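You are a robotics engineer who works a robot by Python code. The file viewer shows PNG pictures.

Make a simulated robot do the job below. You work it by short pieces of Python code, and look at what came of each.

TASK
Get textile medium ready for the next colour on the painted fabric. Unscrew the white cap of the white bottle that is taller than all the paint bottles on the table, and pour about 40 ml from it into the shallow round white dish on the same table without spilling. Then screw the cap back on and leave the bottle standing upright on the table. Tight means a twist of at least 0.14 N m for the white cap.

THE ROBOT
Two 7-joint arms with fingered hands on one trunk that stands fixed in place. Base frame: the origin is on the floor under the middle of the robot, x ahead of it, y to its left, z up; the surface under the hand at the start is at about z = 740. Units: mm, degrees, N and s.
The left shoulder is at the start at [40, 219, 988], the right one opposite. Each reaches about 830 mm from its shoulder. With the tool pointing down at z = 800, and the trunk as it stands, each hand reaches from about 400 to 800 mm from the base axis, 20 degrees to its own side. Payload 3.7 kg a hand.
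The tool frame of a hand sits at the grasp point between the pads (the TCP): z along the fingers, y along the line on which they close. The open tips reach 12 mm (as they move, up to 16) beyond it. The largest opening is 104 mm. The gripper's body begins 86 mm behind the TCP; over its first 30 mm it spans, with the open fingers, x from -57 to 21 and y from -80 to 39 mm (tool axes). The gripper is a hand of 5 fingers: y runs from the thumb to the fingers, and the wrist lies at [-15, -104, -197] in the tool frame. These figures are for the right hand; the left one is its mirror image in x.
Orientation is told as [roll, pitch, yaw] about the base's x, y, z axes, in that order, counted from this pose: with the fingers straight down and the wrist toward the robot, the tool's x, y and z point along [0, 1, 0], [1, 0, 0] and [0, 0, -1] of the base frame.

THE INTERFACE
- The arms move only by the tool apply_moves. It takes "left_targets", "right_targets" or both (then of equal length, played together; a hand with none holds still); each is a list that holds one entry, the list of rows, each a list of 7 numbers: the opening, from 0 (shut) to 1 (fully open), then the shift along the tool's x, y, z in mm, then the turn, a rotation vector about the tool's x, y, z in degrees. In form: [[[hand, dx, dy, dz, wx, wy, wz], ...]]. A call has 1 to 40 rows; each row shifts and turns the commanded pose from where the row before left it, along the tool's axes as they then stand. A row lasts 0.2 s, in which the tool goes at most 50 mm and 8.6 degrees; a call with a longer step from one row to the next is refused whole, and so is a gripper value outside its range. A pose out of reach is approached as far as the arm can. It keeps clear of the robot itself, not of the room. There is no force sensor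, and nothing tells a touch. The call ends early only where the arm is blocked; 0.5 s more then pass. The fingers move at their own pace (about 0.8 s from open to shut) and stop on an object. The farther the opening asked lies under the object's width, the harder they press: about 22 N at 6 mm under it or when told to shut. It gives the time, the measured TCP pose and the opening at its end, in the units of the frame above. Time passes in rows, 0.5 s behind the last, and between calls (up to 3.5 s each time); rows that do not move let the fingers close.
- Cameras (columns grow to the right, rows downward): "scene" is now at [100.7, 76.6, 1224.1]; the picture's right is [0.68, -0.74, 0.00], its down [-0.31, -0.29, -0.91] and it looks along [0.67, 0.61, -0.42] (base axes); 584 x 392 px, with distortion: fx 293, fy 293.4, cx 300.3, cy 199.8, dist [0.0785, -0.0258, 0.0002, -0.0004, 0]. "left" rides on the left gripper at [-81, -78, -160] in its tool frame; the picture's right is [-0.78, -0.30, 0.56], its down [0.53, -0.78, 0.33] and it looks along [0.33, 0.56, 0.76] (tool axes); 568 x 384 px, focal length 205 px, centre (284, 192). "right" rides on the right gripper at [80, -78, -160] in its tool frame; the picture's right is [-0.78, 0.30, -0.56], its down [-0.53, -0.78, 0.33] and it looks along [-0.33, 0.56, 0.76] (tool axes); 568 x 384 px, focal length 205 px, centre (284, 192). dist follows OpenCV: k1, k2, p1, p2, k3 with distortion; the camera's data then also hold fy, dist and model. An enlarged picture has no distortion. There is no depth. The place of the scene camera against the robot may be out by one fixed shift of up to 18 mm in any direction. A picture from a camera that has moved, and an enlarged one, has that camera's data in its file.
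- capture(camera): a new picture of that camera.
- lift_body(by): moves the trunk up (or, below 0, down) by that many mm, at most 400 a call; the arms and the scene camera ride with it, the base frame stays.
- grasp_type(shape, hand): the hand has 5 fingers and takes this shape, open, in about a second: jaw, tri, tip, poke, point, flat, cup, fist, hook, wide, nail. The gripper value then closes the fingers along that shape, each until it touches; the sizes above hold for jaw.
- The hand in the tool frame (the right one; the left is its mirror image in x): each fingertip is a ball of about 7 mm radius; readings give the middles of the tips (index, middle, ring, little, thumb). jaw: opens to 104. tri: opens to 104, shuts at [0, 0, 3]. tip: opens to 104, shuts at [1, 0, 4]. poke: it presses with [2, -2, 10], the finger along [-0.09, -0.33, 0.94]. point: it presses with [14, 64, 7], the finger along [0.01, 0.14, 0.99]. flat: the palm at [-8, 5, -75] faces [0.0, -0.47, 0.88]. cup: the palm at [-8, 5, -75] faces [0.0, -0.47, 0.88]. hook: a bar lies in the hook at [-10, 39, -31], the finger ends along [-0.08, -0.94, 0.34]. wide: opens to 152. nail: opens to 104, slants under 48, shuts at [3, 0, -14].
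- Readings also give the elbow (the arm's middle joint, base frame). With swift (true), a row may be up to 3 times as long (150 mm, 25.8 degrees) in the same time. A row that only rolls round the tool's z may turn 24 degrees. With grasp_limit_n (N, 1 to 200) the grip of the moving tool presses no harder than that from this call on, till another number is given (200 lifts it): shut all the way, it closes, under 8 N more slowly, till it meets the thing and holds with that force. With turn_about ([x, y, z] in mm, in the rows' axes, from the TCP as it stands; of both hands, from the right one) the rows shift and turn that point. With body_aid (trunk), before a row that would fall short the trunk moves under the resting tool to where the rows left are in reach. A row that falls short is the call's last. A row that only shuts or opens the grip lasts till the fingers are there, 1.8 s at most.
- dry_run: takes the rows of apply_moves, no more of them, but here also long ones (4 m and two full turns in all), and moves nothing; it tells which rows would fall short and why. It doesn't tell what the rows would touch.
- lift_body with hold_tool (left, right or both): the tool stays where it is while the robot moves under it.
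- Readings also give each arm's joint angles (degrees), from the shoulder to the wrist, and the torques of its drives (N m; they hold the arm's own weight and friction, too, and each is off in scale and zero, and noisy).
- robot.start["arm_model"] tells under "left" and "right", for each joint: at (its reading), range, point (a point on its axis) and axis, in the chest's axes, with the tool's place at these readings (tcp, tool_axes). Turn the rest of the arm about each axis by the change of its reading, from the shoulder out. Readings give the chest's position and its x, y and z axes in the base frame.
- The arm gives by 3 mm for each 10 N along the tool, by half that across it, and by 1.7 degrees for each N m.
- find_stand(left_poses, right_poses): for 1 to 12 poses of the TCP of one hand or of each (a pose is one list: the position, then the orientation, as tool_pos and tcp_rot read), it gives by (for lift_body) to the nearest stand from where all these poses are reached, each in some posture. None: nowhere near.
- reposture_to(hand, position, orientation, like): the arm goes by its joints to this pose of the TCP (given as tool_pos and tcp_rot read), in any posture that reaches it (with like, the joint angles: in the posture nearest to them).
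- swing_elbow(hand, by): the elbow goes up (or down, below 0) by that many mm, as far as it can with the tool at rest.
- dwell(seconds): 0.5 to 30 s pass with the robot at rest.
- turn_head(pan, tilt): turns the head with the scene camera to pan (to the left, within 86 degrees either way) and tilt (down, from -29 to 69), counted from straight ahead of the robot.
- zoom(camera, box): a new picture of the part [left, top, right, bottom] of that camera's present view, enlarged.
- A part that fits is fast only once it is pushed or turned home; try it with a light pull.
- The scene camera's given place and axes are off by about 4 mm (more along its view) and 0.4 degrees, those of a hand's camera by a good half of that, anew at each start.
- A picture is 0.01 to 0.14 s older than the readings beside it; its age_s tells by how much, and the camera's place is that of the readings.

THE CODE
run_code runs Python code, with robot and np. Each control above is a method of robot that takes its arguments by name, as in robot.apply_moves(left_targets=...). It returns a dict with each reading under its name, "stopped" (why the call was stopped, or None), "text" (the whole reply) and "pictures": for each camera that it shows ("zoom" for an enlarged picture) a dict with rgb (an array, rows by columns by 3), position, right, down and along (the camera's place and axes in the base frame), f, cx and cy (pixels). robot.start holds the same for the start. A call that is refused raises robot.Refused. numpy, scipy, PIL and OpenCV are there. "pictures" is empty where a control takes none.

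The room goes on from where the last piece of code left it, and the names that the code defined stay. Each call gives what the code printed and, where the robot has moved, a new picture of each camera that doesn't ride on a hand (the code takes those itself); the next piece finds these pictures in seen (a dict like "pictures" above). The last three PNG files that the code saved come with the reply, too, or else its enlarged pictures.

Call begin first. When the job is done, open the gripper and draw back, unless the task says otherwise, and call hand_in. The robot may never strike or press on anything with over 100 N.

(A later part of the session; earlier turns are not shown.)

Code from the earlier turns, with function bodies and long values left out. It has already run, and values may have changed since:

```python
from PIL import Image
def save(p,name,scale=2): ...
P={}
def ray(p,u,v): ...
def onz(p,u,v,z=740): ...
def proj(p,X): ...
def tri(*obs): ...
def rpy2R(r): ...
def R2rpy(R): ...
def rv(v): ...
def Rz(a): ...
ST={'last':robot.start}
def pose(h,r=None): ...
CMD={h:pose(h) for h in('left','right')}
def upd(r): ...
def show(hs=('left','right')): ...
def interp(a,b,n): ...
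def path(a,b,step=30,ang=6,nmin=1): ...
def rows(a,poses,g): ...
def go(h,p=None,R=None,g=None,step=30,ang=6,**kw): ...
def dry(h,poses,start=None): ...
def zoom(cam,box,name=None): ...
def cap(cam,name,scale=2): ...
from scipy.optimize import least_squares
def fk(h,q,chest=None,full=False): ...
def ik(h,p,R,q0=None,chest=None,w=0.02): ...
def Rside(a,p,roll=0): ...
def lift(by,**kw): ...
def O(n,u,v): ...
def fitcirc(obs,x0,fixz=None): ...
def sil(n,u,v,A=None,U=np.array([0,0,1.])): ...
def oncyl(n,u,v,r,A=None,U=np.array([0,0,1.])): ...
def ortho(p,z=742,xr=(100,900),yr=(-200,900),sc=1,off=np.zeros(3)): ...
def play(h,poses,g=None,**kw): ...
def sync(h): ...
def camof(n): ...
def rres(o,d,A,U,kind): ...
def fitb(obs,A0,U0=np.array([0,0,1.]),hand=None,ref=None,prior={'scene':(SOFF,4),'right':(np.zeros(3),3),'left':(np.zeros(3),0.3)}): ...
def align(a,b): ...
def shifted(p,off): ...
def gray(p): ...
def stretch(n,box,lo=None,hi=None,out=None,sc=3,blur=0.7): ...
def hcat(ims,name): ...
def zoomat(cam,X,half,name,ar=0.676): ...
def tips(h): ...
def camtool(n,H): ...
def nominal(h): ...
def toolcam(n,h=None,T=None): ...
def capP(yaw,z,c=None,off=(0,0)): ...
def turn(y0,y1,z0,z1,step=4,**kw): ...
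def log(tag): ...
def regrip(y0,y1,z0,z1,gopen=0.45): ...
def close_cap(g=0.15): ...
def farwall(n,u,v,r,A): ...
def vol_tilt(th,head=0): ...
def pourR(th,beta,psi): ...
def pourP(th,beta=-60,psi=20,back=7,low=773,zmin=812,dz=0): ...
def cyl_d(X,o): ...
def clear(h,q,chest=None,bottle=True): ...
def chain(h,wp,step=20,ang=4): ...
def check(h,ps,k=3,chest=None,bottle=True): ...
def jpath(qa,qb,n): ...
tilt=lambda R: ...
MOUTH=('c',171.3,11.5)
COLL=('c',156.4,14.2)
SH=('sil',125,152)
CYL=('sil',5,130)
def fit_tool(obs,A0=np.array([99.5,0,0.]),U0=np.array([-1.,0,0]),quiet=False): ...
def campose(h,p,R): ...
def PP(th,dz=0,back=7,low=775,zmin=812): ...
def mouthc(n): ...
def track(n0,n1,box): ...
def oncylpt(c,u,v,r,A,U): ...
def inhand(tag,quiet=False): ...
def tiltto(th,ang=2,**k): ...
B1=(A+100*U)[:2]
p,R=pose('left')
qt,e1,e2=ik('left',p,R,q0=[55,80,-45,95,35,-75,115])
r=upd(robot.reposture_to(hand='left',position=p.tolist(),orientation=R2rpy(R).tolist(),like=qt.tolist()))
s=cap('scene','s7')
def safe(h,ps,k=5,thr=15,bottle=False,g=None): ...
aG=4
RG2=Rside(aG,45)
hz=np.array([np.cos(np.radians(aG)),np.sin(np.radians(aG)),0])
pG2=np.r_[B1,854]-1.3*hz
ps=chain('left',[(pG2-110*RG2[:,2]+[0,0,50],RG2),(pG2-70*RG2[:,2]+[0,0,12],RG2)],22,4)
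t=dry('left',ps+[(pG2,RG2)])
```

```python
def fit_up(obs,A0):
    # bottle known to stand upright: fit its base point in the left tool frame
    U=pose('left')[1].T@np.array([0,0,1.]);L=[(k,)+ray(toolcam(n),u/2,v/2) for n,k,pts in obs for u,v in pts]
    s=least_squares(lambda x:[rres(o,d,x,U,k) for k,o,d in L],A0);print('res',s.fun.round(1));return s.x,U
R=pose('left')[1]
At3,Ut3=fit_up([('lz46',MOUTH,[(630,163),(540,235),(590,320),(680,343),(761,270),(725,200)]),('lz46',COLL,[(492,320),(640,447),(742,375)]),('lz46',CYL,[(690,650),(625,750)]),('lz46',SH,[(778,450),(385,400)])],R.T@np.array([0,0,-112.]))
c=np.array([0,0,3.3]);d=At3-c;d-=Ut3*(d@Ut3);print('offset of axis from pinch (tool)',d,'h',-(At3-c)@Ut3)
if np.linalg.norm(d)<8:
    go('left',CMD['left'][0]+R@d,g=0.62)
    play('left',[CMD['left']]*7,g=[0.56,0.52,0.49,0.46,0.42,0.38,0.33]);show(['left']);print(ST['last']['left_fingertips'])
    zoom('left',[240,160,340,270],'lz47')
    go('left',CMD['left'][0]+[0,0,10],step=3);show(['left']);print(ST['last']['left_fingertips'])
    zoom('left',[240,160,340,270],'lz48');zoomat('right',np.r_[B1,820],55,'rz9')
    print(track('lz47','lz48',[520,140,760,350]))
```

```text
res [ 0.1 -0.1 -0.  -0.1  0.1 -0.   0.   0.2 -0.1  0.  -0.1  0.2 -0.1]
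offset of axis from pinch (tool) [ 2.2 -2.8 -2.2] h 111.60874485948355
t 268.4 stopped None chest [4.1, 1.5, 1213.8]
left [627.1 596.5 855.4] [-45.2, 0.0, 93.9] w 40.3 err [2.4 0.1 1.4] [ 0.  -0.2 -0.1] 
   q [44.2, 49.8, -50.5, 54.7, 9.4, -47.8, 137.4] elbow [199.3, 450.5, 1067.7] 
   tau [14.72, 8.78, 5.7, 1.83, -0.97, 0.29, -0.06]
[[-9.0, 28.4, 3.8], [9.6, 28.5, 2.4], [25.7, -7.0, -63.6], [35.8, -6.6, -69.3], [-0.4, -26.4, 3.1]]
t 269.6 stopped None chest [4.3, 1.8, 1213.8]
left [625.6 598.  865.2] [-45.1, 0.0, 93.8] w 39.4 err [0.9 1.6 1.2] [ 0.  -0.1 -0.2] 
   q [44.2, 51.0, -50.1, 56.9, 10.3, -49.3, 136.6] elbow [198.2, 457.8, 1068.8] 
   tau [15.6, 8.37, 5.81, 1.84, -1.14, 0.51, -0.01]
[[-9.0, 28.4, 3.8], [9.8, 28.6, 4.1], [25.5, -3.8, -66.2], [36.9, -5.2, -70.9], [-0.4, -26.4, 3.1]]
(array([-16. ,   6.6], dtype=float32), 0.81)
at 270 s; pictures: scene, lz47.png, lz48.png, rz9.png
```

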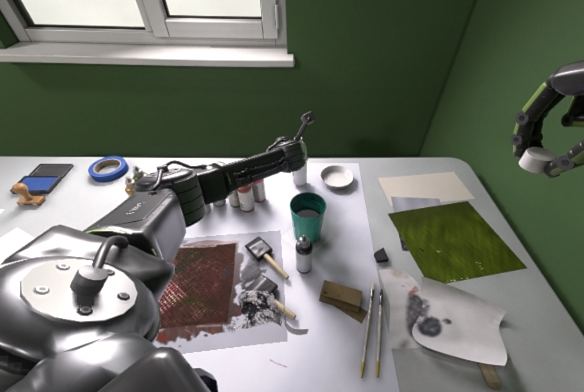

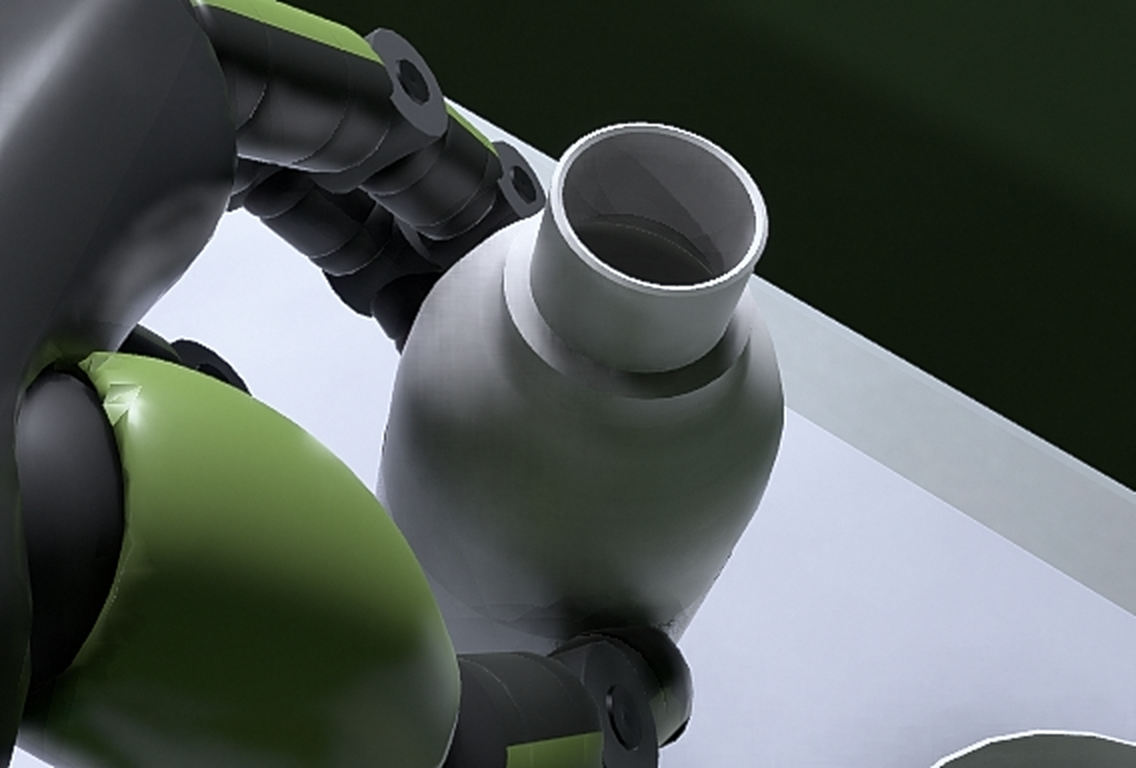

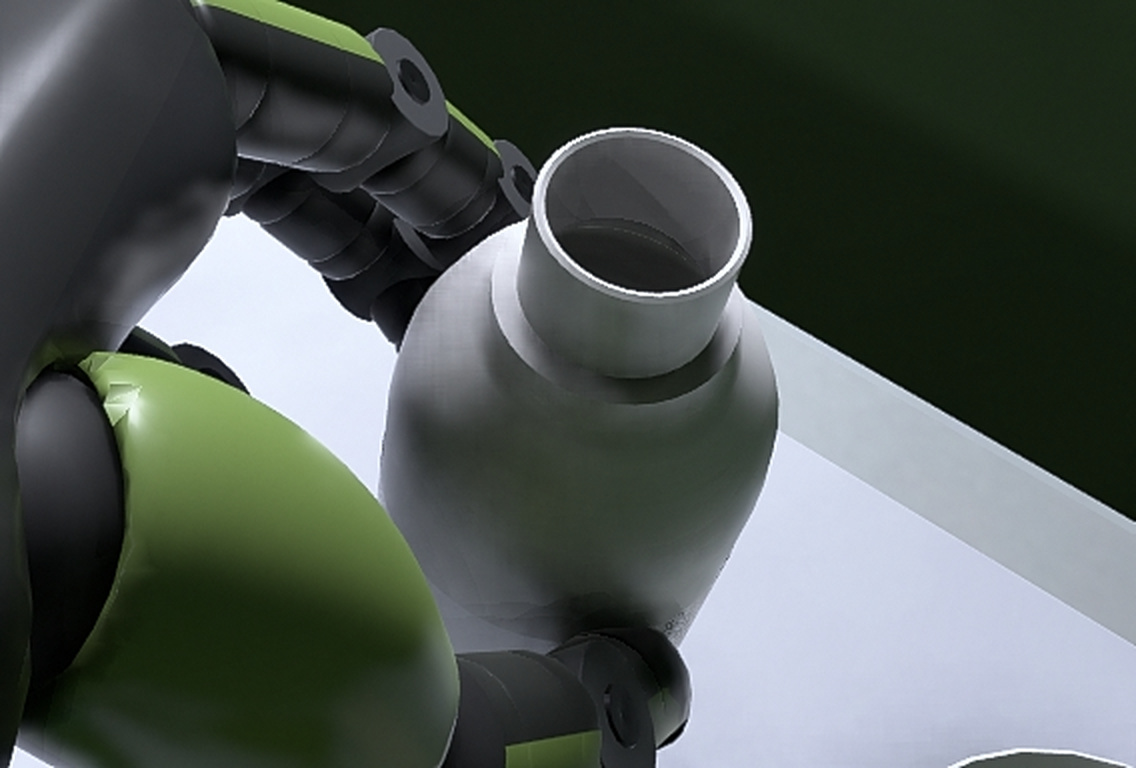

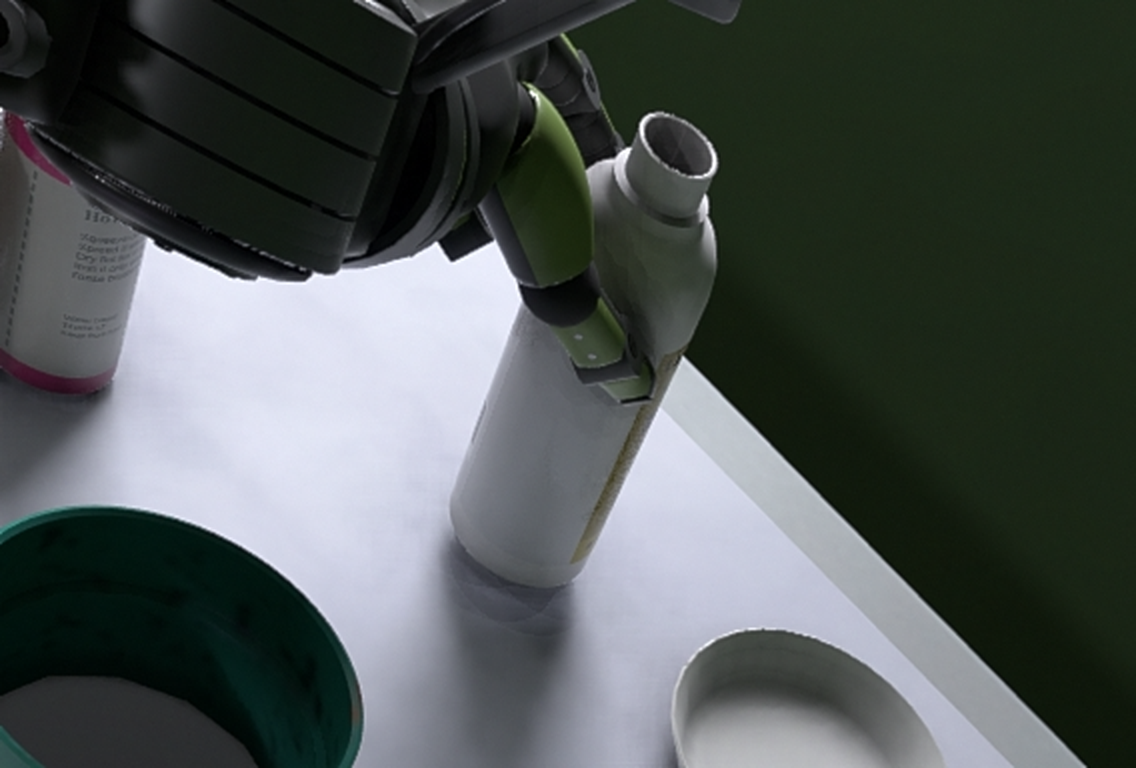

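```python
go('left',CMD['left'][0]+[0,0,60],step=15)
go('left',[570,560,1050],step=20);show(['left'])
BXG=[240,160,340,270]
zoom('left',BXG,'lz49');print(track('lz48','lz49',[520,120,760,310]))
for pt in(55,65,72):
    go('left',R=Rside(aG,pt),ang=3);zoom('left',BXG,'lz50_%d'%pt);d,s=track('lz49','lz50_%d'%pt,[520,120,760,310]);print(pt,d,s,ST['last']['left_grip_width'])
    if s<0.6 or np.linalg.norm(d)>60: break
```

```text
t 273.2 stopped None chest [3.3, 3.5, 1212.1]
left [ 571.1  560.1 1052.8] [-45.2, 0.0, 93.8] w 39.0 err [1.1 0.1 2.8] [ 0.  -0.2 -0.2] 
   q [50.6, 70.4, -45.2, 94.0, 25.8, -76.9, 130.3] elbow [144.2, 511.6, 1146.2] 
   tau [12.21, 8.64, 8.02, 1.45, -1.25, 0.61, 0.02]
(array([-0.9, -5.5], dtype=float32), 0.9)
55 [-11.6   3.8] 0.85 39.0
65 [-22.3   4. ] 0.56 38.9
at 276 s; pictures: scene, lz49.png, lz50_55.png, lz50_65.png
```

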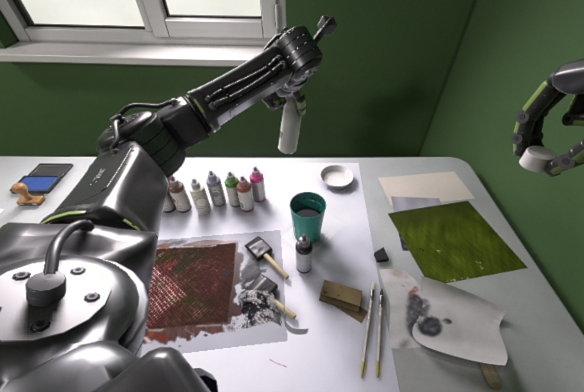

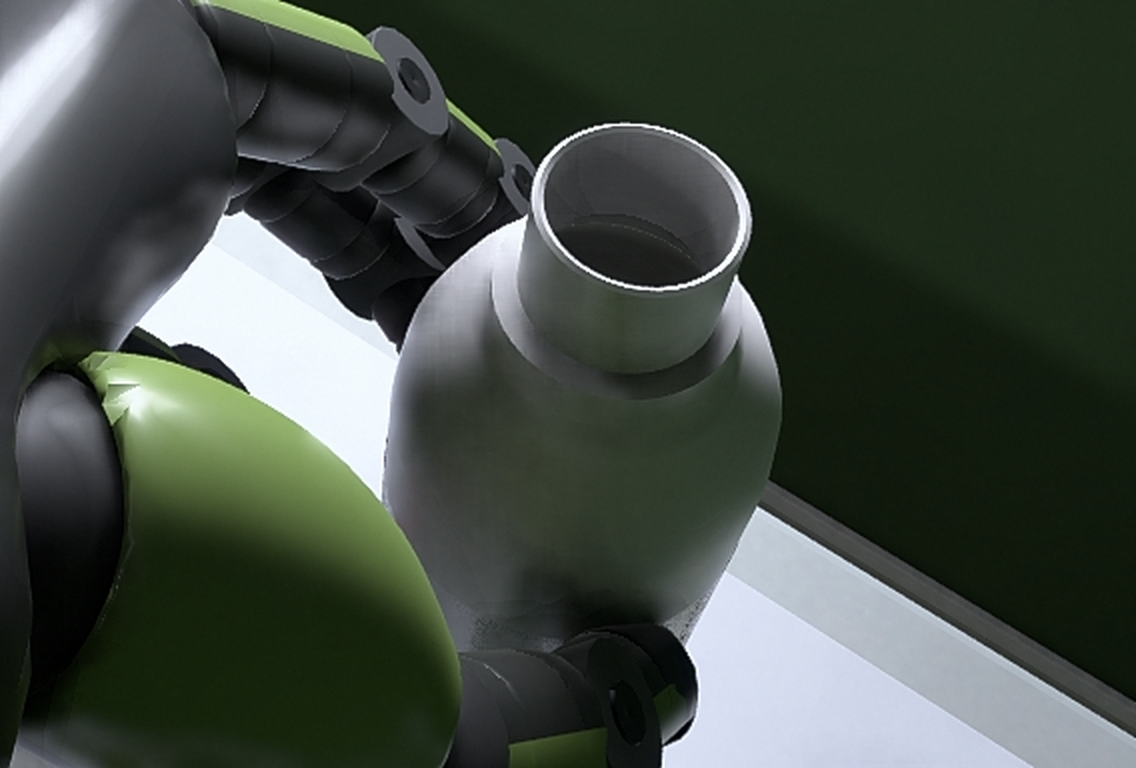

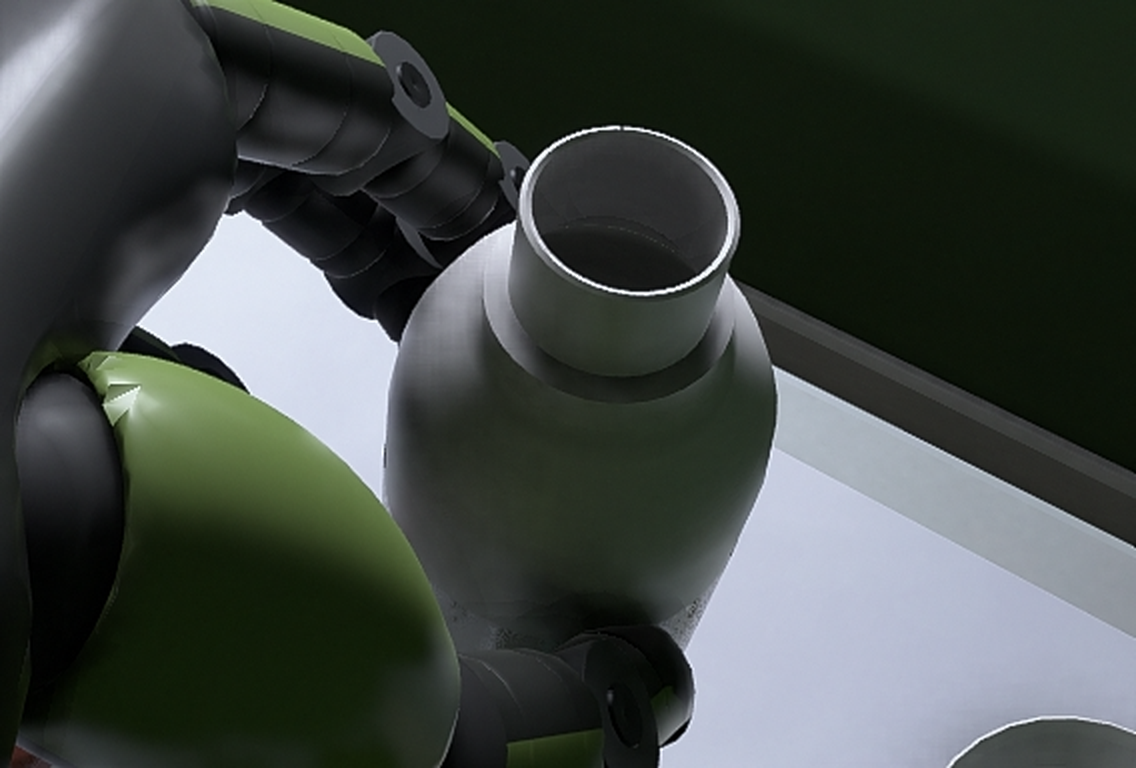

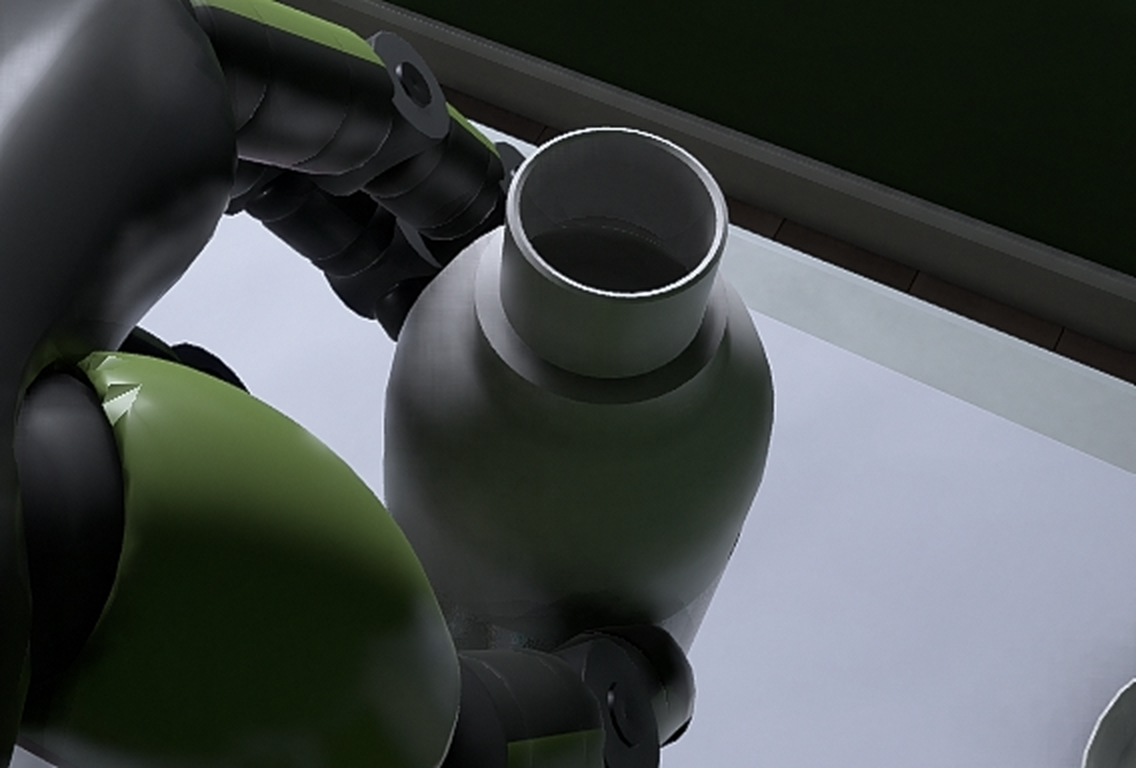

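```python
go('left',R=Rside(aG,46),ang=3);zoom('left',BXG,'lz51');print(track('lz49','lz51',[520,120,760,310]))
F2=np.array([303,172.])
wp=[([430,490,1060],Rside(-35,46)),([305,340,1010],Rside(-90,46)),([303,225,940],Rside(-98,46)),([303,172,880],Rside(-98,46))]
ps=chain('left',wp,25,5);t=dry('left',ps);print(len(ps),t[:100])
if t.startswith('every'):
    safe('left',ps,k=8,bottle=False);show(['left'])
    upd(robot.turn_head(pan=42,tilt=62))
    zoom('left',BXG,'lz52');zoomat('scene',np.r_[F2,840],55,'zs27');zoomat('right',np.r_[F2,840],55,'rz10')
```

```text
(array([-4.4,  2. ], dtype=float32), 0.95)
29 every row is in reach
left fingertips at the last pose, as now bent (base frame): [[332.0, 159.0, 88
[ 430.  490. 1060.] [-22.0, 516.4, 1308.0] (177, 'fing', 'brown')
[ 339.1  380.9 1023.6] [-12.3, 495.8, 1365.1] (141, 'fing', 'black')
[303.3 244.2 951.7] [45.8, 530.4, 1283.0] (79, 'fing', 'black')
[303. 172. 880.] [41.5, 526.3, 1139.8] (96, 'fing', 'black')
t 286.0 stopped None chest [2.8, 2.0, 1212.5]
left [304.1 170.7 880.5] [-43.7, -0.1, -8.0] w 38.7 err [ 1.1 -1.3  0.5] [ 0.3 -0.1  0. ] 
   q [-14.5, 77.8, -28.6, 131.1, 48.6, -13.3, 59.2] elbow [41.5, 526.3, 1139.8] 
   tau [4.68, 8.47, 6.05, 4.48, -0.17, 1.47, 0.02]
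at 287 s; pictures: scene, lz52.png, zs27.png, rz10.png
```

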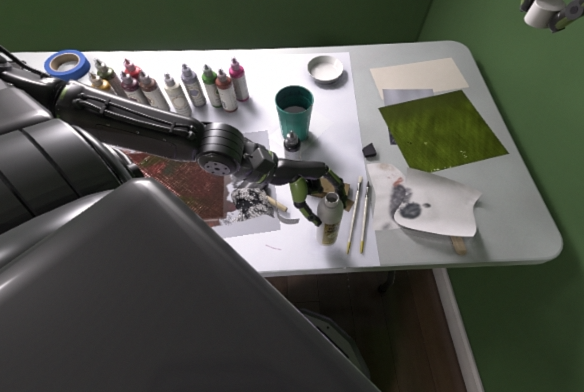

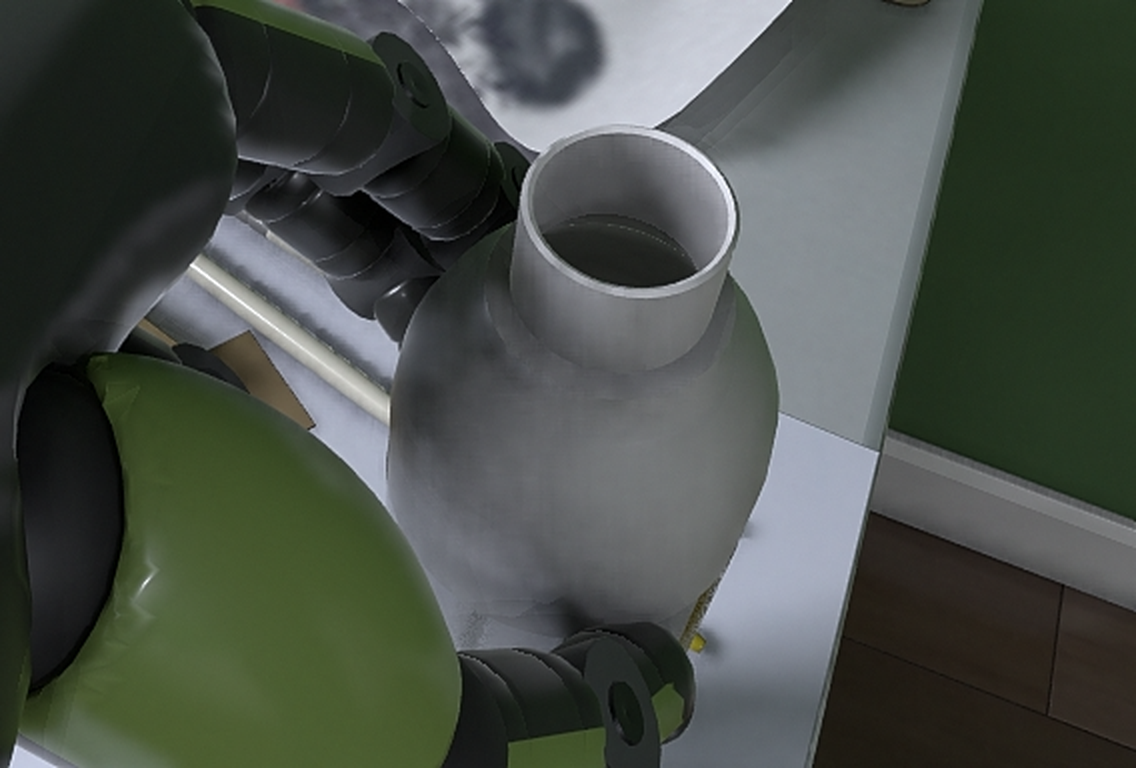

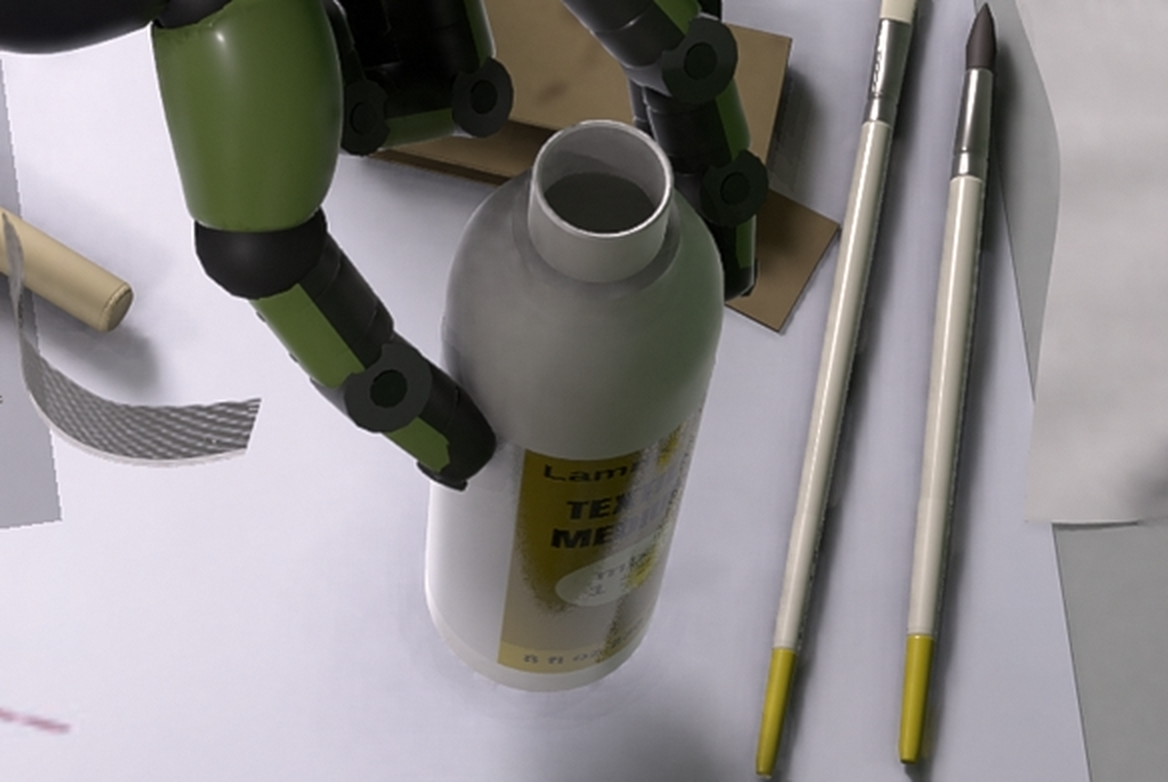

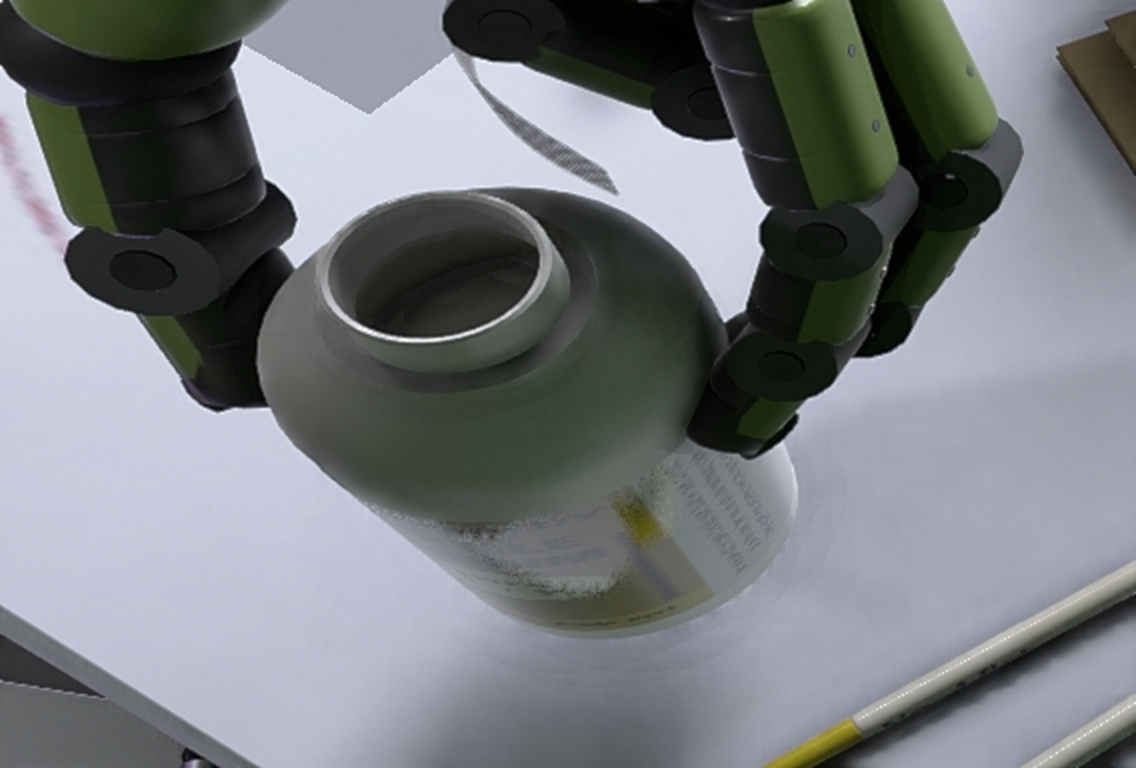

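```python
go('left',[303,172,862],Rside(-98,46.7),step=6)
t6=ST['last']['left_joint torques'][5]
for i in range(6):
    go('left',CMD['left'][0]+[0,0,-2]);r=ST['last'];print(CMD['left'][0],r['left_tool_pos'],r['left_joint torques'])
    if r['left_joint torques'][5]<t6-0.33: break
print('t6',t6)
zoom('left',BXG,'lz53');zoomat('scene',np.r_[F2,840],55,'zs28')
```

```text
[303. 172. 860.] [302.6, 172.0, 860.3] [5.92, 7.81, 5.36, 4.42, -0.03, 1.48, -0.09]
[303. 172. 858.] [303.7, 172.0, 857.2] [5.51, 7.65, 5.29, 4.17, -0.03, 1.43, -0.02]
[303. 172. 856.] [303.3, 172.0, 855.9] [5.37, 8.59, 5.21, 3.93, -0.05, 1.33, -0.04]
[303. 172. 854.] [303.6, 172.7, 855.3] [3.78, 8.43, 4.69, 3.18, -0.3, 0.57, -0.12]
t6 1.27
at 290 s; pictures: scene, lz53.png, zs28.png
```

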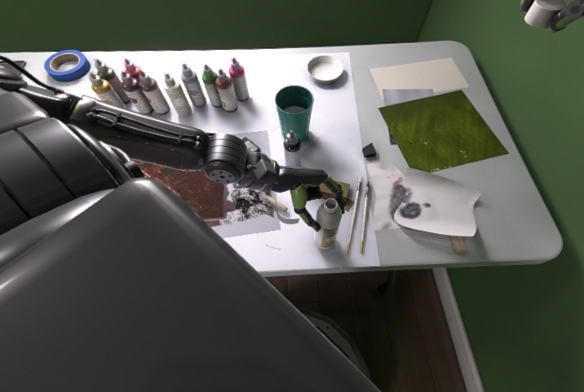

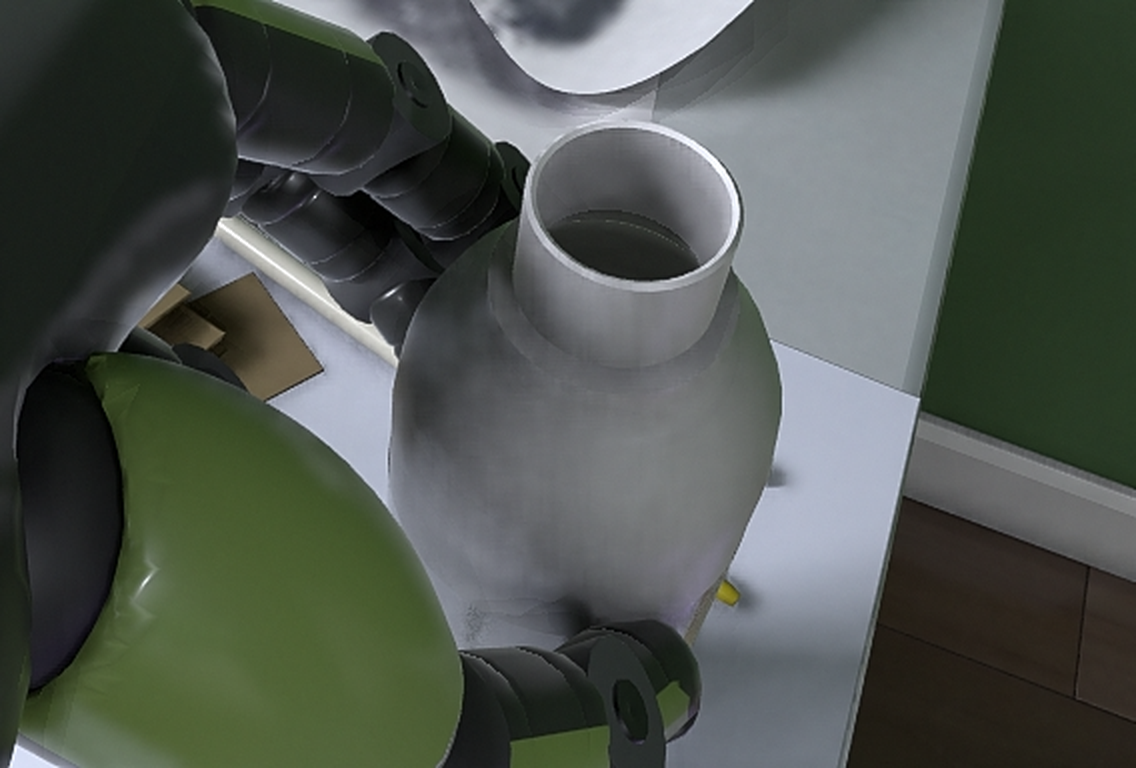

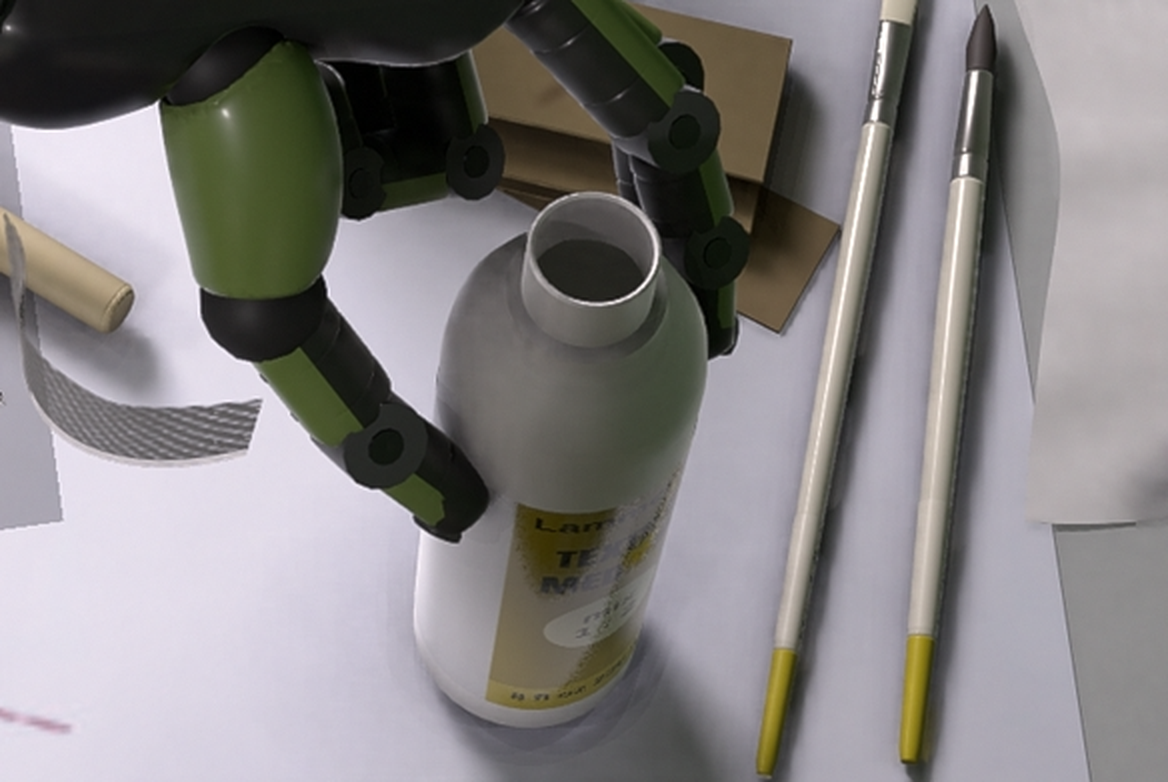

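```python
play('left',[CMD['left']]*8,g=[0.37,0.41,0.45,0.5,0.56,0.65,0.8,1.0]);show(['left'])
sc=shifted(P['zs28'],[12,-2.5,0])
print('ribbon end',tri((sc,130,199.5),O('rz10',620,194)),tri((sc,130,199.5),O('rz10',608,172)),'bottom',onz(sc,124,225,741.5),onz(sc,130,199.5,741.5))
print('via left',tri((sc,130,199.5),O('lz16',163,492)))
print('handle end',onz(sc,60,153,755),'ribbon top',onz(sc,5,110,765))
zoom('left',BXG,'lz54');zoomat('right',np.array([280,280,750.]),60,'rz11');zoomat('scene',np.array([275,275,750.]),60,'zs29')
```

```text
t 297.8 stopped None chest [2.7, 2.0, 1212.5]
left [303.1 172.9 854.8] [-43.3, 0.0, -7.8] w 95.1 err [0.1 0.9 0.8] [ 0.  -0.   0.2] 
   q [-12.4, 74.2, -32.9, 127.4, 48.6, -12.8, 55.1] elbow [37.8, 521.9, 1114.9] 
   tau [4.23, 8.5, 5.21, 3.98, -0.15, 1.09, -0.12]
ribbon end (array([295.9, 233.4, 765.8]), [4.6, 4.6]) (array([294.6, 234.6, 769.9]), [2.3, 2.3]) bottom [293.1 239.2 741.5] [304.3 245.6 741.5]
via left (array([297.2, 241.2, 748.5]), [4.9, 4.9])
handle end [295.7 280.7 755. ] ribbon top [291.6 310.5 765. ]
at 299 s; pictures: scene, lz54.png, rz11.png, zs29.png
```

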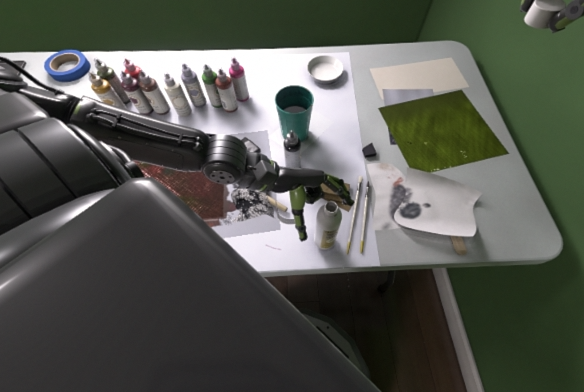

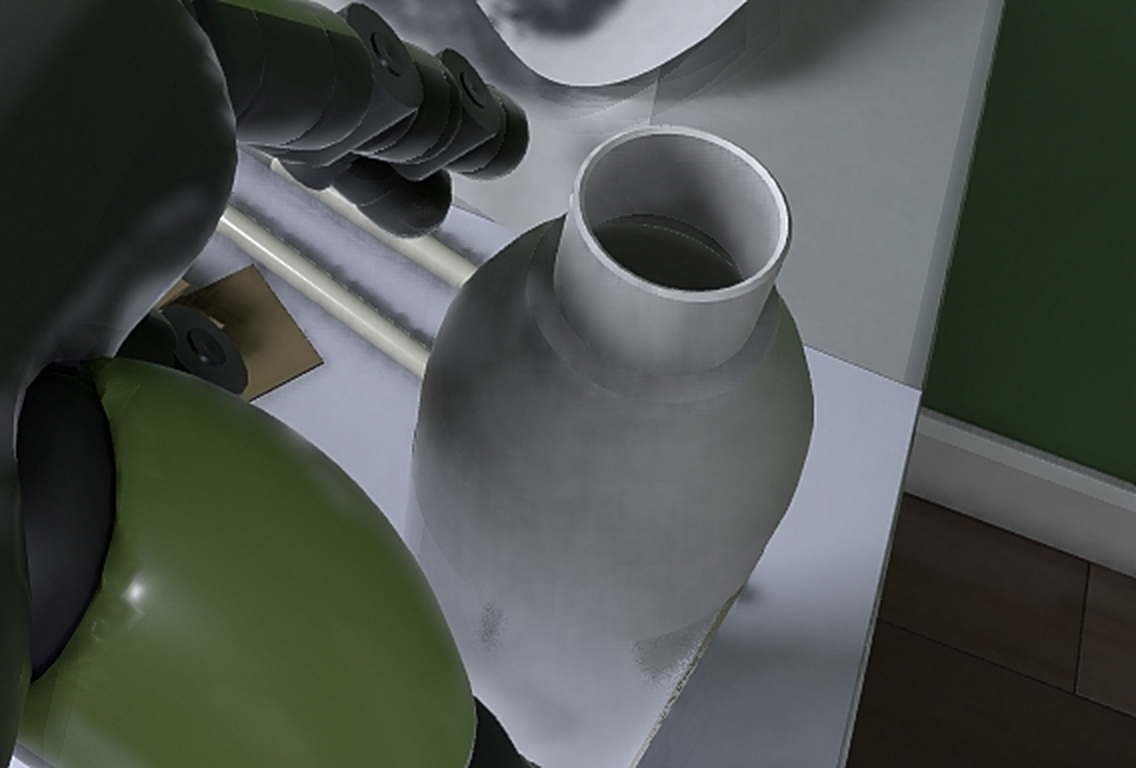

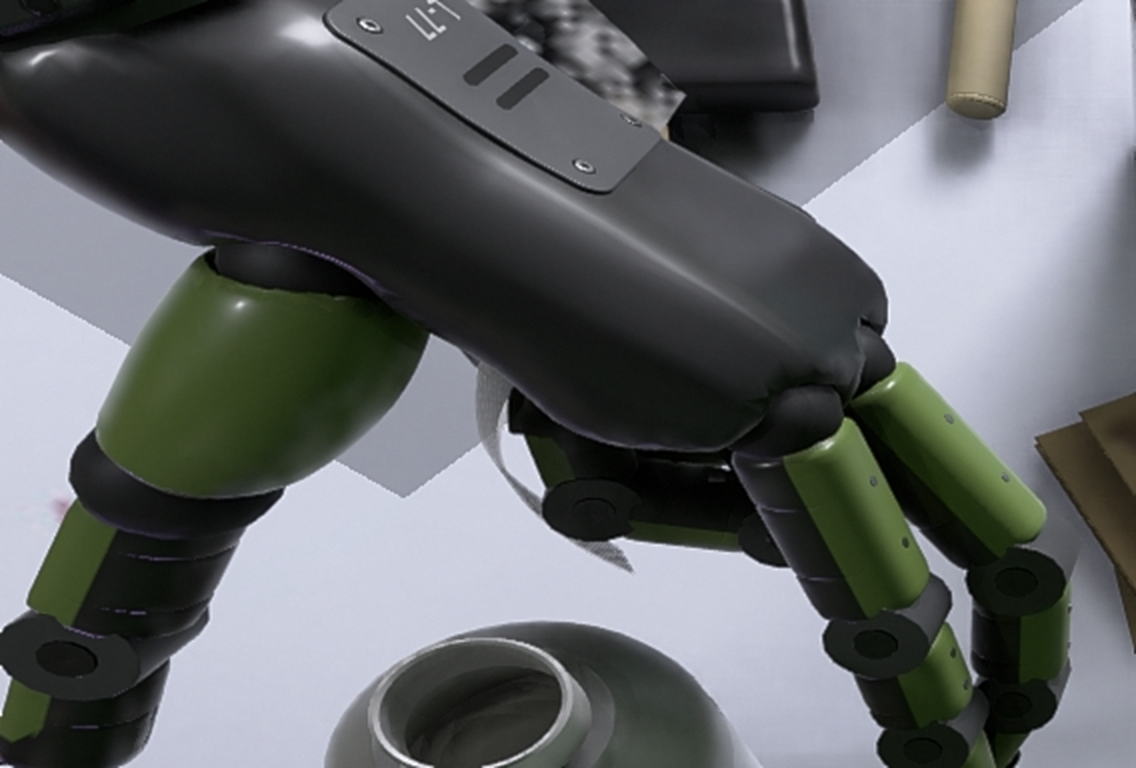

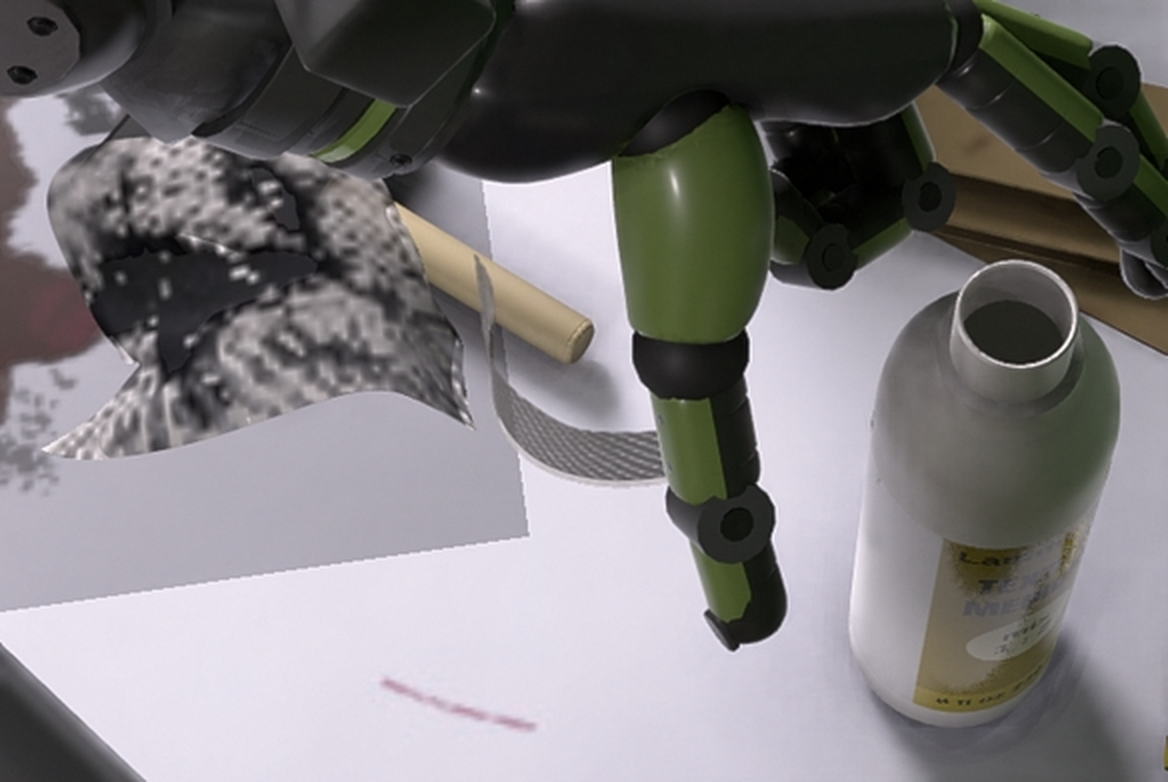

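```python
p,R=pose('left')
At3,Ut3=fit_up([('lz54',MOUTH,[(665,124),(570,200),(620,280),(705,303),(791,225),(755,158)]),('lz54',COLL,[(527,285),(560,350)]),('lz54',CYL,[(740,595),(645,750)]),('lz54',SH,[(815,410),(420,400)])],R.T@np.array([0,0,-112.]))
F2=(p+R@At3)[:2];print(p+R@At3)
aL,pL=-50,22;RL=Rside(aL,pL);hzL=np.array([np.cos(np.radians(aL)),np.sin(np.radians(aL)),0])
pLow=np.r_[F2,741.5+62.5]-3.0*np.cos(np.radians(pL))*hzL
wp=[(CMD['left'][0]+[4,30,5],Rside(-98,44)),(np.r_[F2,850]-32*np.array([np.cos(np.radians(-72)),np.sin(np.radians(-72)),0]),Rside(-72,28)),(pLow-28*hzL+[0,0,32],RL),(pLow-14*hzL+[0,0,10],RL)]
ps=chain('left',wp,10,4);check('left',ps+[(pLow,RL)],bottle=False);print(len(ps),dry('left',ps+[(pLow,RL)])[:300])
```

```text
res [ 0.2  0.3  0.3  0.2 -0.1 -0.1  0.2 -0.3  0.1 -0.1  0.3 -0.3]
[302.8 167.2 742.4]
[304.  179.5 855.2] [ -9.6  77.3 -37.  126.2  53.   -8.5  52.8] 0.0 [  44.5  526.1 1129.8] (83, 'palm', 'black')
[307. 202. 859.] [-29.2  71.8 -12.  123.   95.9 -15.3   8.1] 0.0 [   9.1  519.4 1113.8] (64, 'fing', 'black')
[301.7 200.4 855.6] [-39.   66.2  -7.2 123.9  97.8  -7.3   6.8] 0.0 [ -24.2  508.6 1099.4] (66, 'fing', 'black')
[296.5 198.7 852.2] [-45.   54.9  -3.  124.2  99.6  -5.1   3. ] 0.0 [ -73.3  478.1 1069.4] (72, 'fing', 'black')
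[291.3 196.5 847.7] [-47.1  52.4  -8.6 124.5  87.2   8.1  16.5] 0.0 [ -87.8  468.9 1065.6] (81, 'fing', 'black')
[286.3 193.1 840.7] [-48.9  42.4 -11.2 124.6  91.6  15.3   7.2] 0.0 [-123.4  430.4 1042.9] (95, 'fing', 'black')
[286.  187.2 828.7] [-47.9  35.3 -14.7 122.3  88.4  20.5   7. ] 0.0 [-139.   398.3 1023.3] (105, 'fing', 'black')
[301.  169.3 804. ] [-41.8  31.2 -18.4 116.7  87.2  19.6   5.9] 0.0 [-126.7  378.4  996.1] (107, 'fing', 'black')
[301.  169.3 804. ] [-41.8  31.2 -18.4 116.7  87.2  19.6   5.9] 0.0 [-126.7  378.4  996.1] (107, 'fing', 'black')
21 every row is in reach
left fingertips at the last pose, as now bent (base frame): [[350.0, 203.0, 810.0], [347.0, 207.0, 795.0], [257.0, 212.0, 801.0], [249.0, 218.0, 793.0], [257.0, 131.0, 803.0]]
at 301 s; pictures: scene
```

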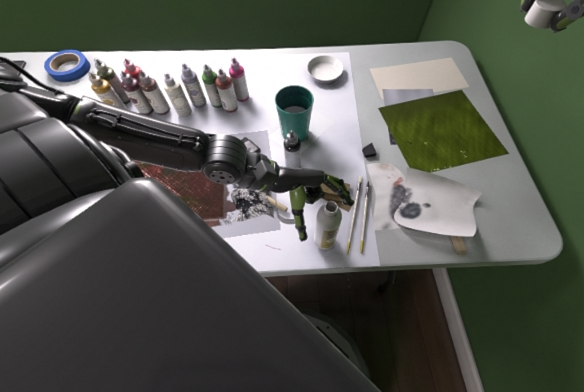

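```python
safe('left',ps,k=7);show(['left'])
zoomat('scene',np.array([275,215,780.]),70,'zs30');zoomat('right',np.array([285,215,780.]),65,'rz12');zoom('left',[215,110,445,310],'lz55')
```

```text
[301.7 200.4 855.6] [-52.3, 488.9, 1071.2] (66, 'fing', 'black')
[289.6 195.4 845.3] [-123.9, 431.5, 1045.7] (86, 'fing', 'black')
[292.  180.1 814. ] [-141.3, 380.5, 1006.3] (106, 'fing', 'black')
t 310.4 stopped None chest [1.2, 1.9, 1213.1]
left [291.8 180.3 813.6] [-67.9, 0.0, 39.9] w 95.1 err [-0.2  0.2 -0.4] [ 0.1  0.1 -0.1] 
   q [-45.2, 31.4, -15.0, 118.9, 85.2, 17.7, 8.0] elbow [-141.3, 380.5, 1006.3] 
   tau [-1.85, 3.55, 1.93, 5.65, -0.59, 0.58, -0.07]
at 312 s; pictures: scene, zs30.png, rz12.png, lz55.png
```

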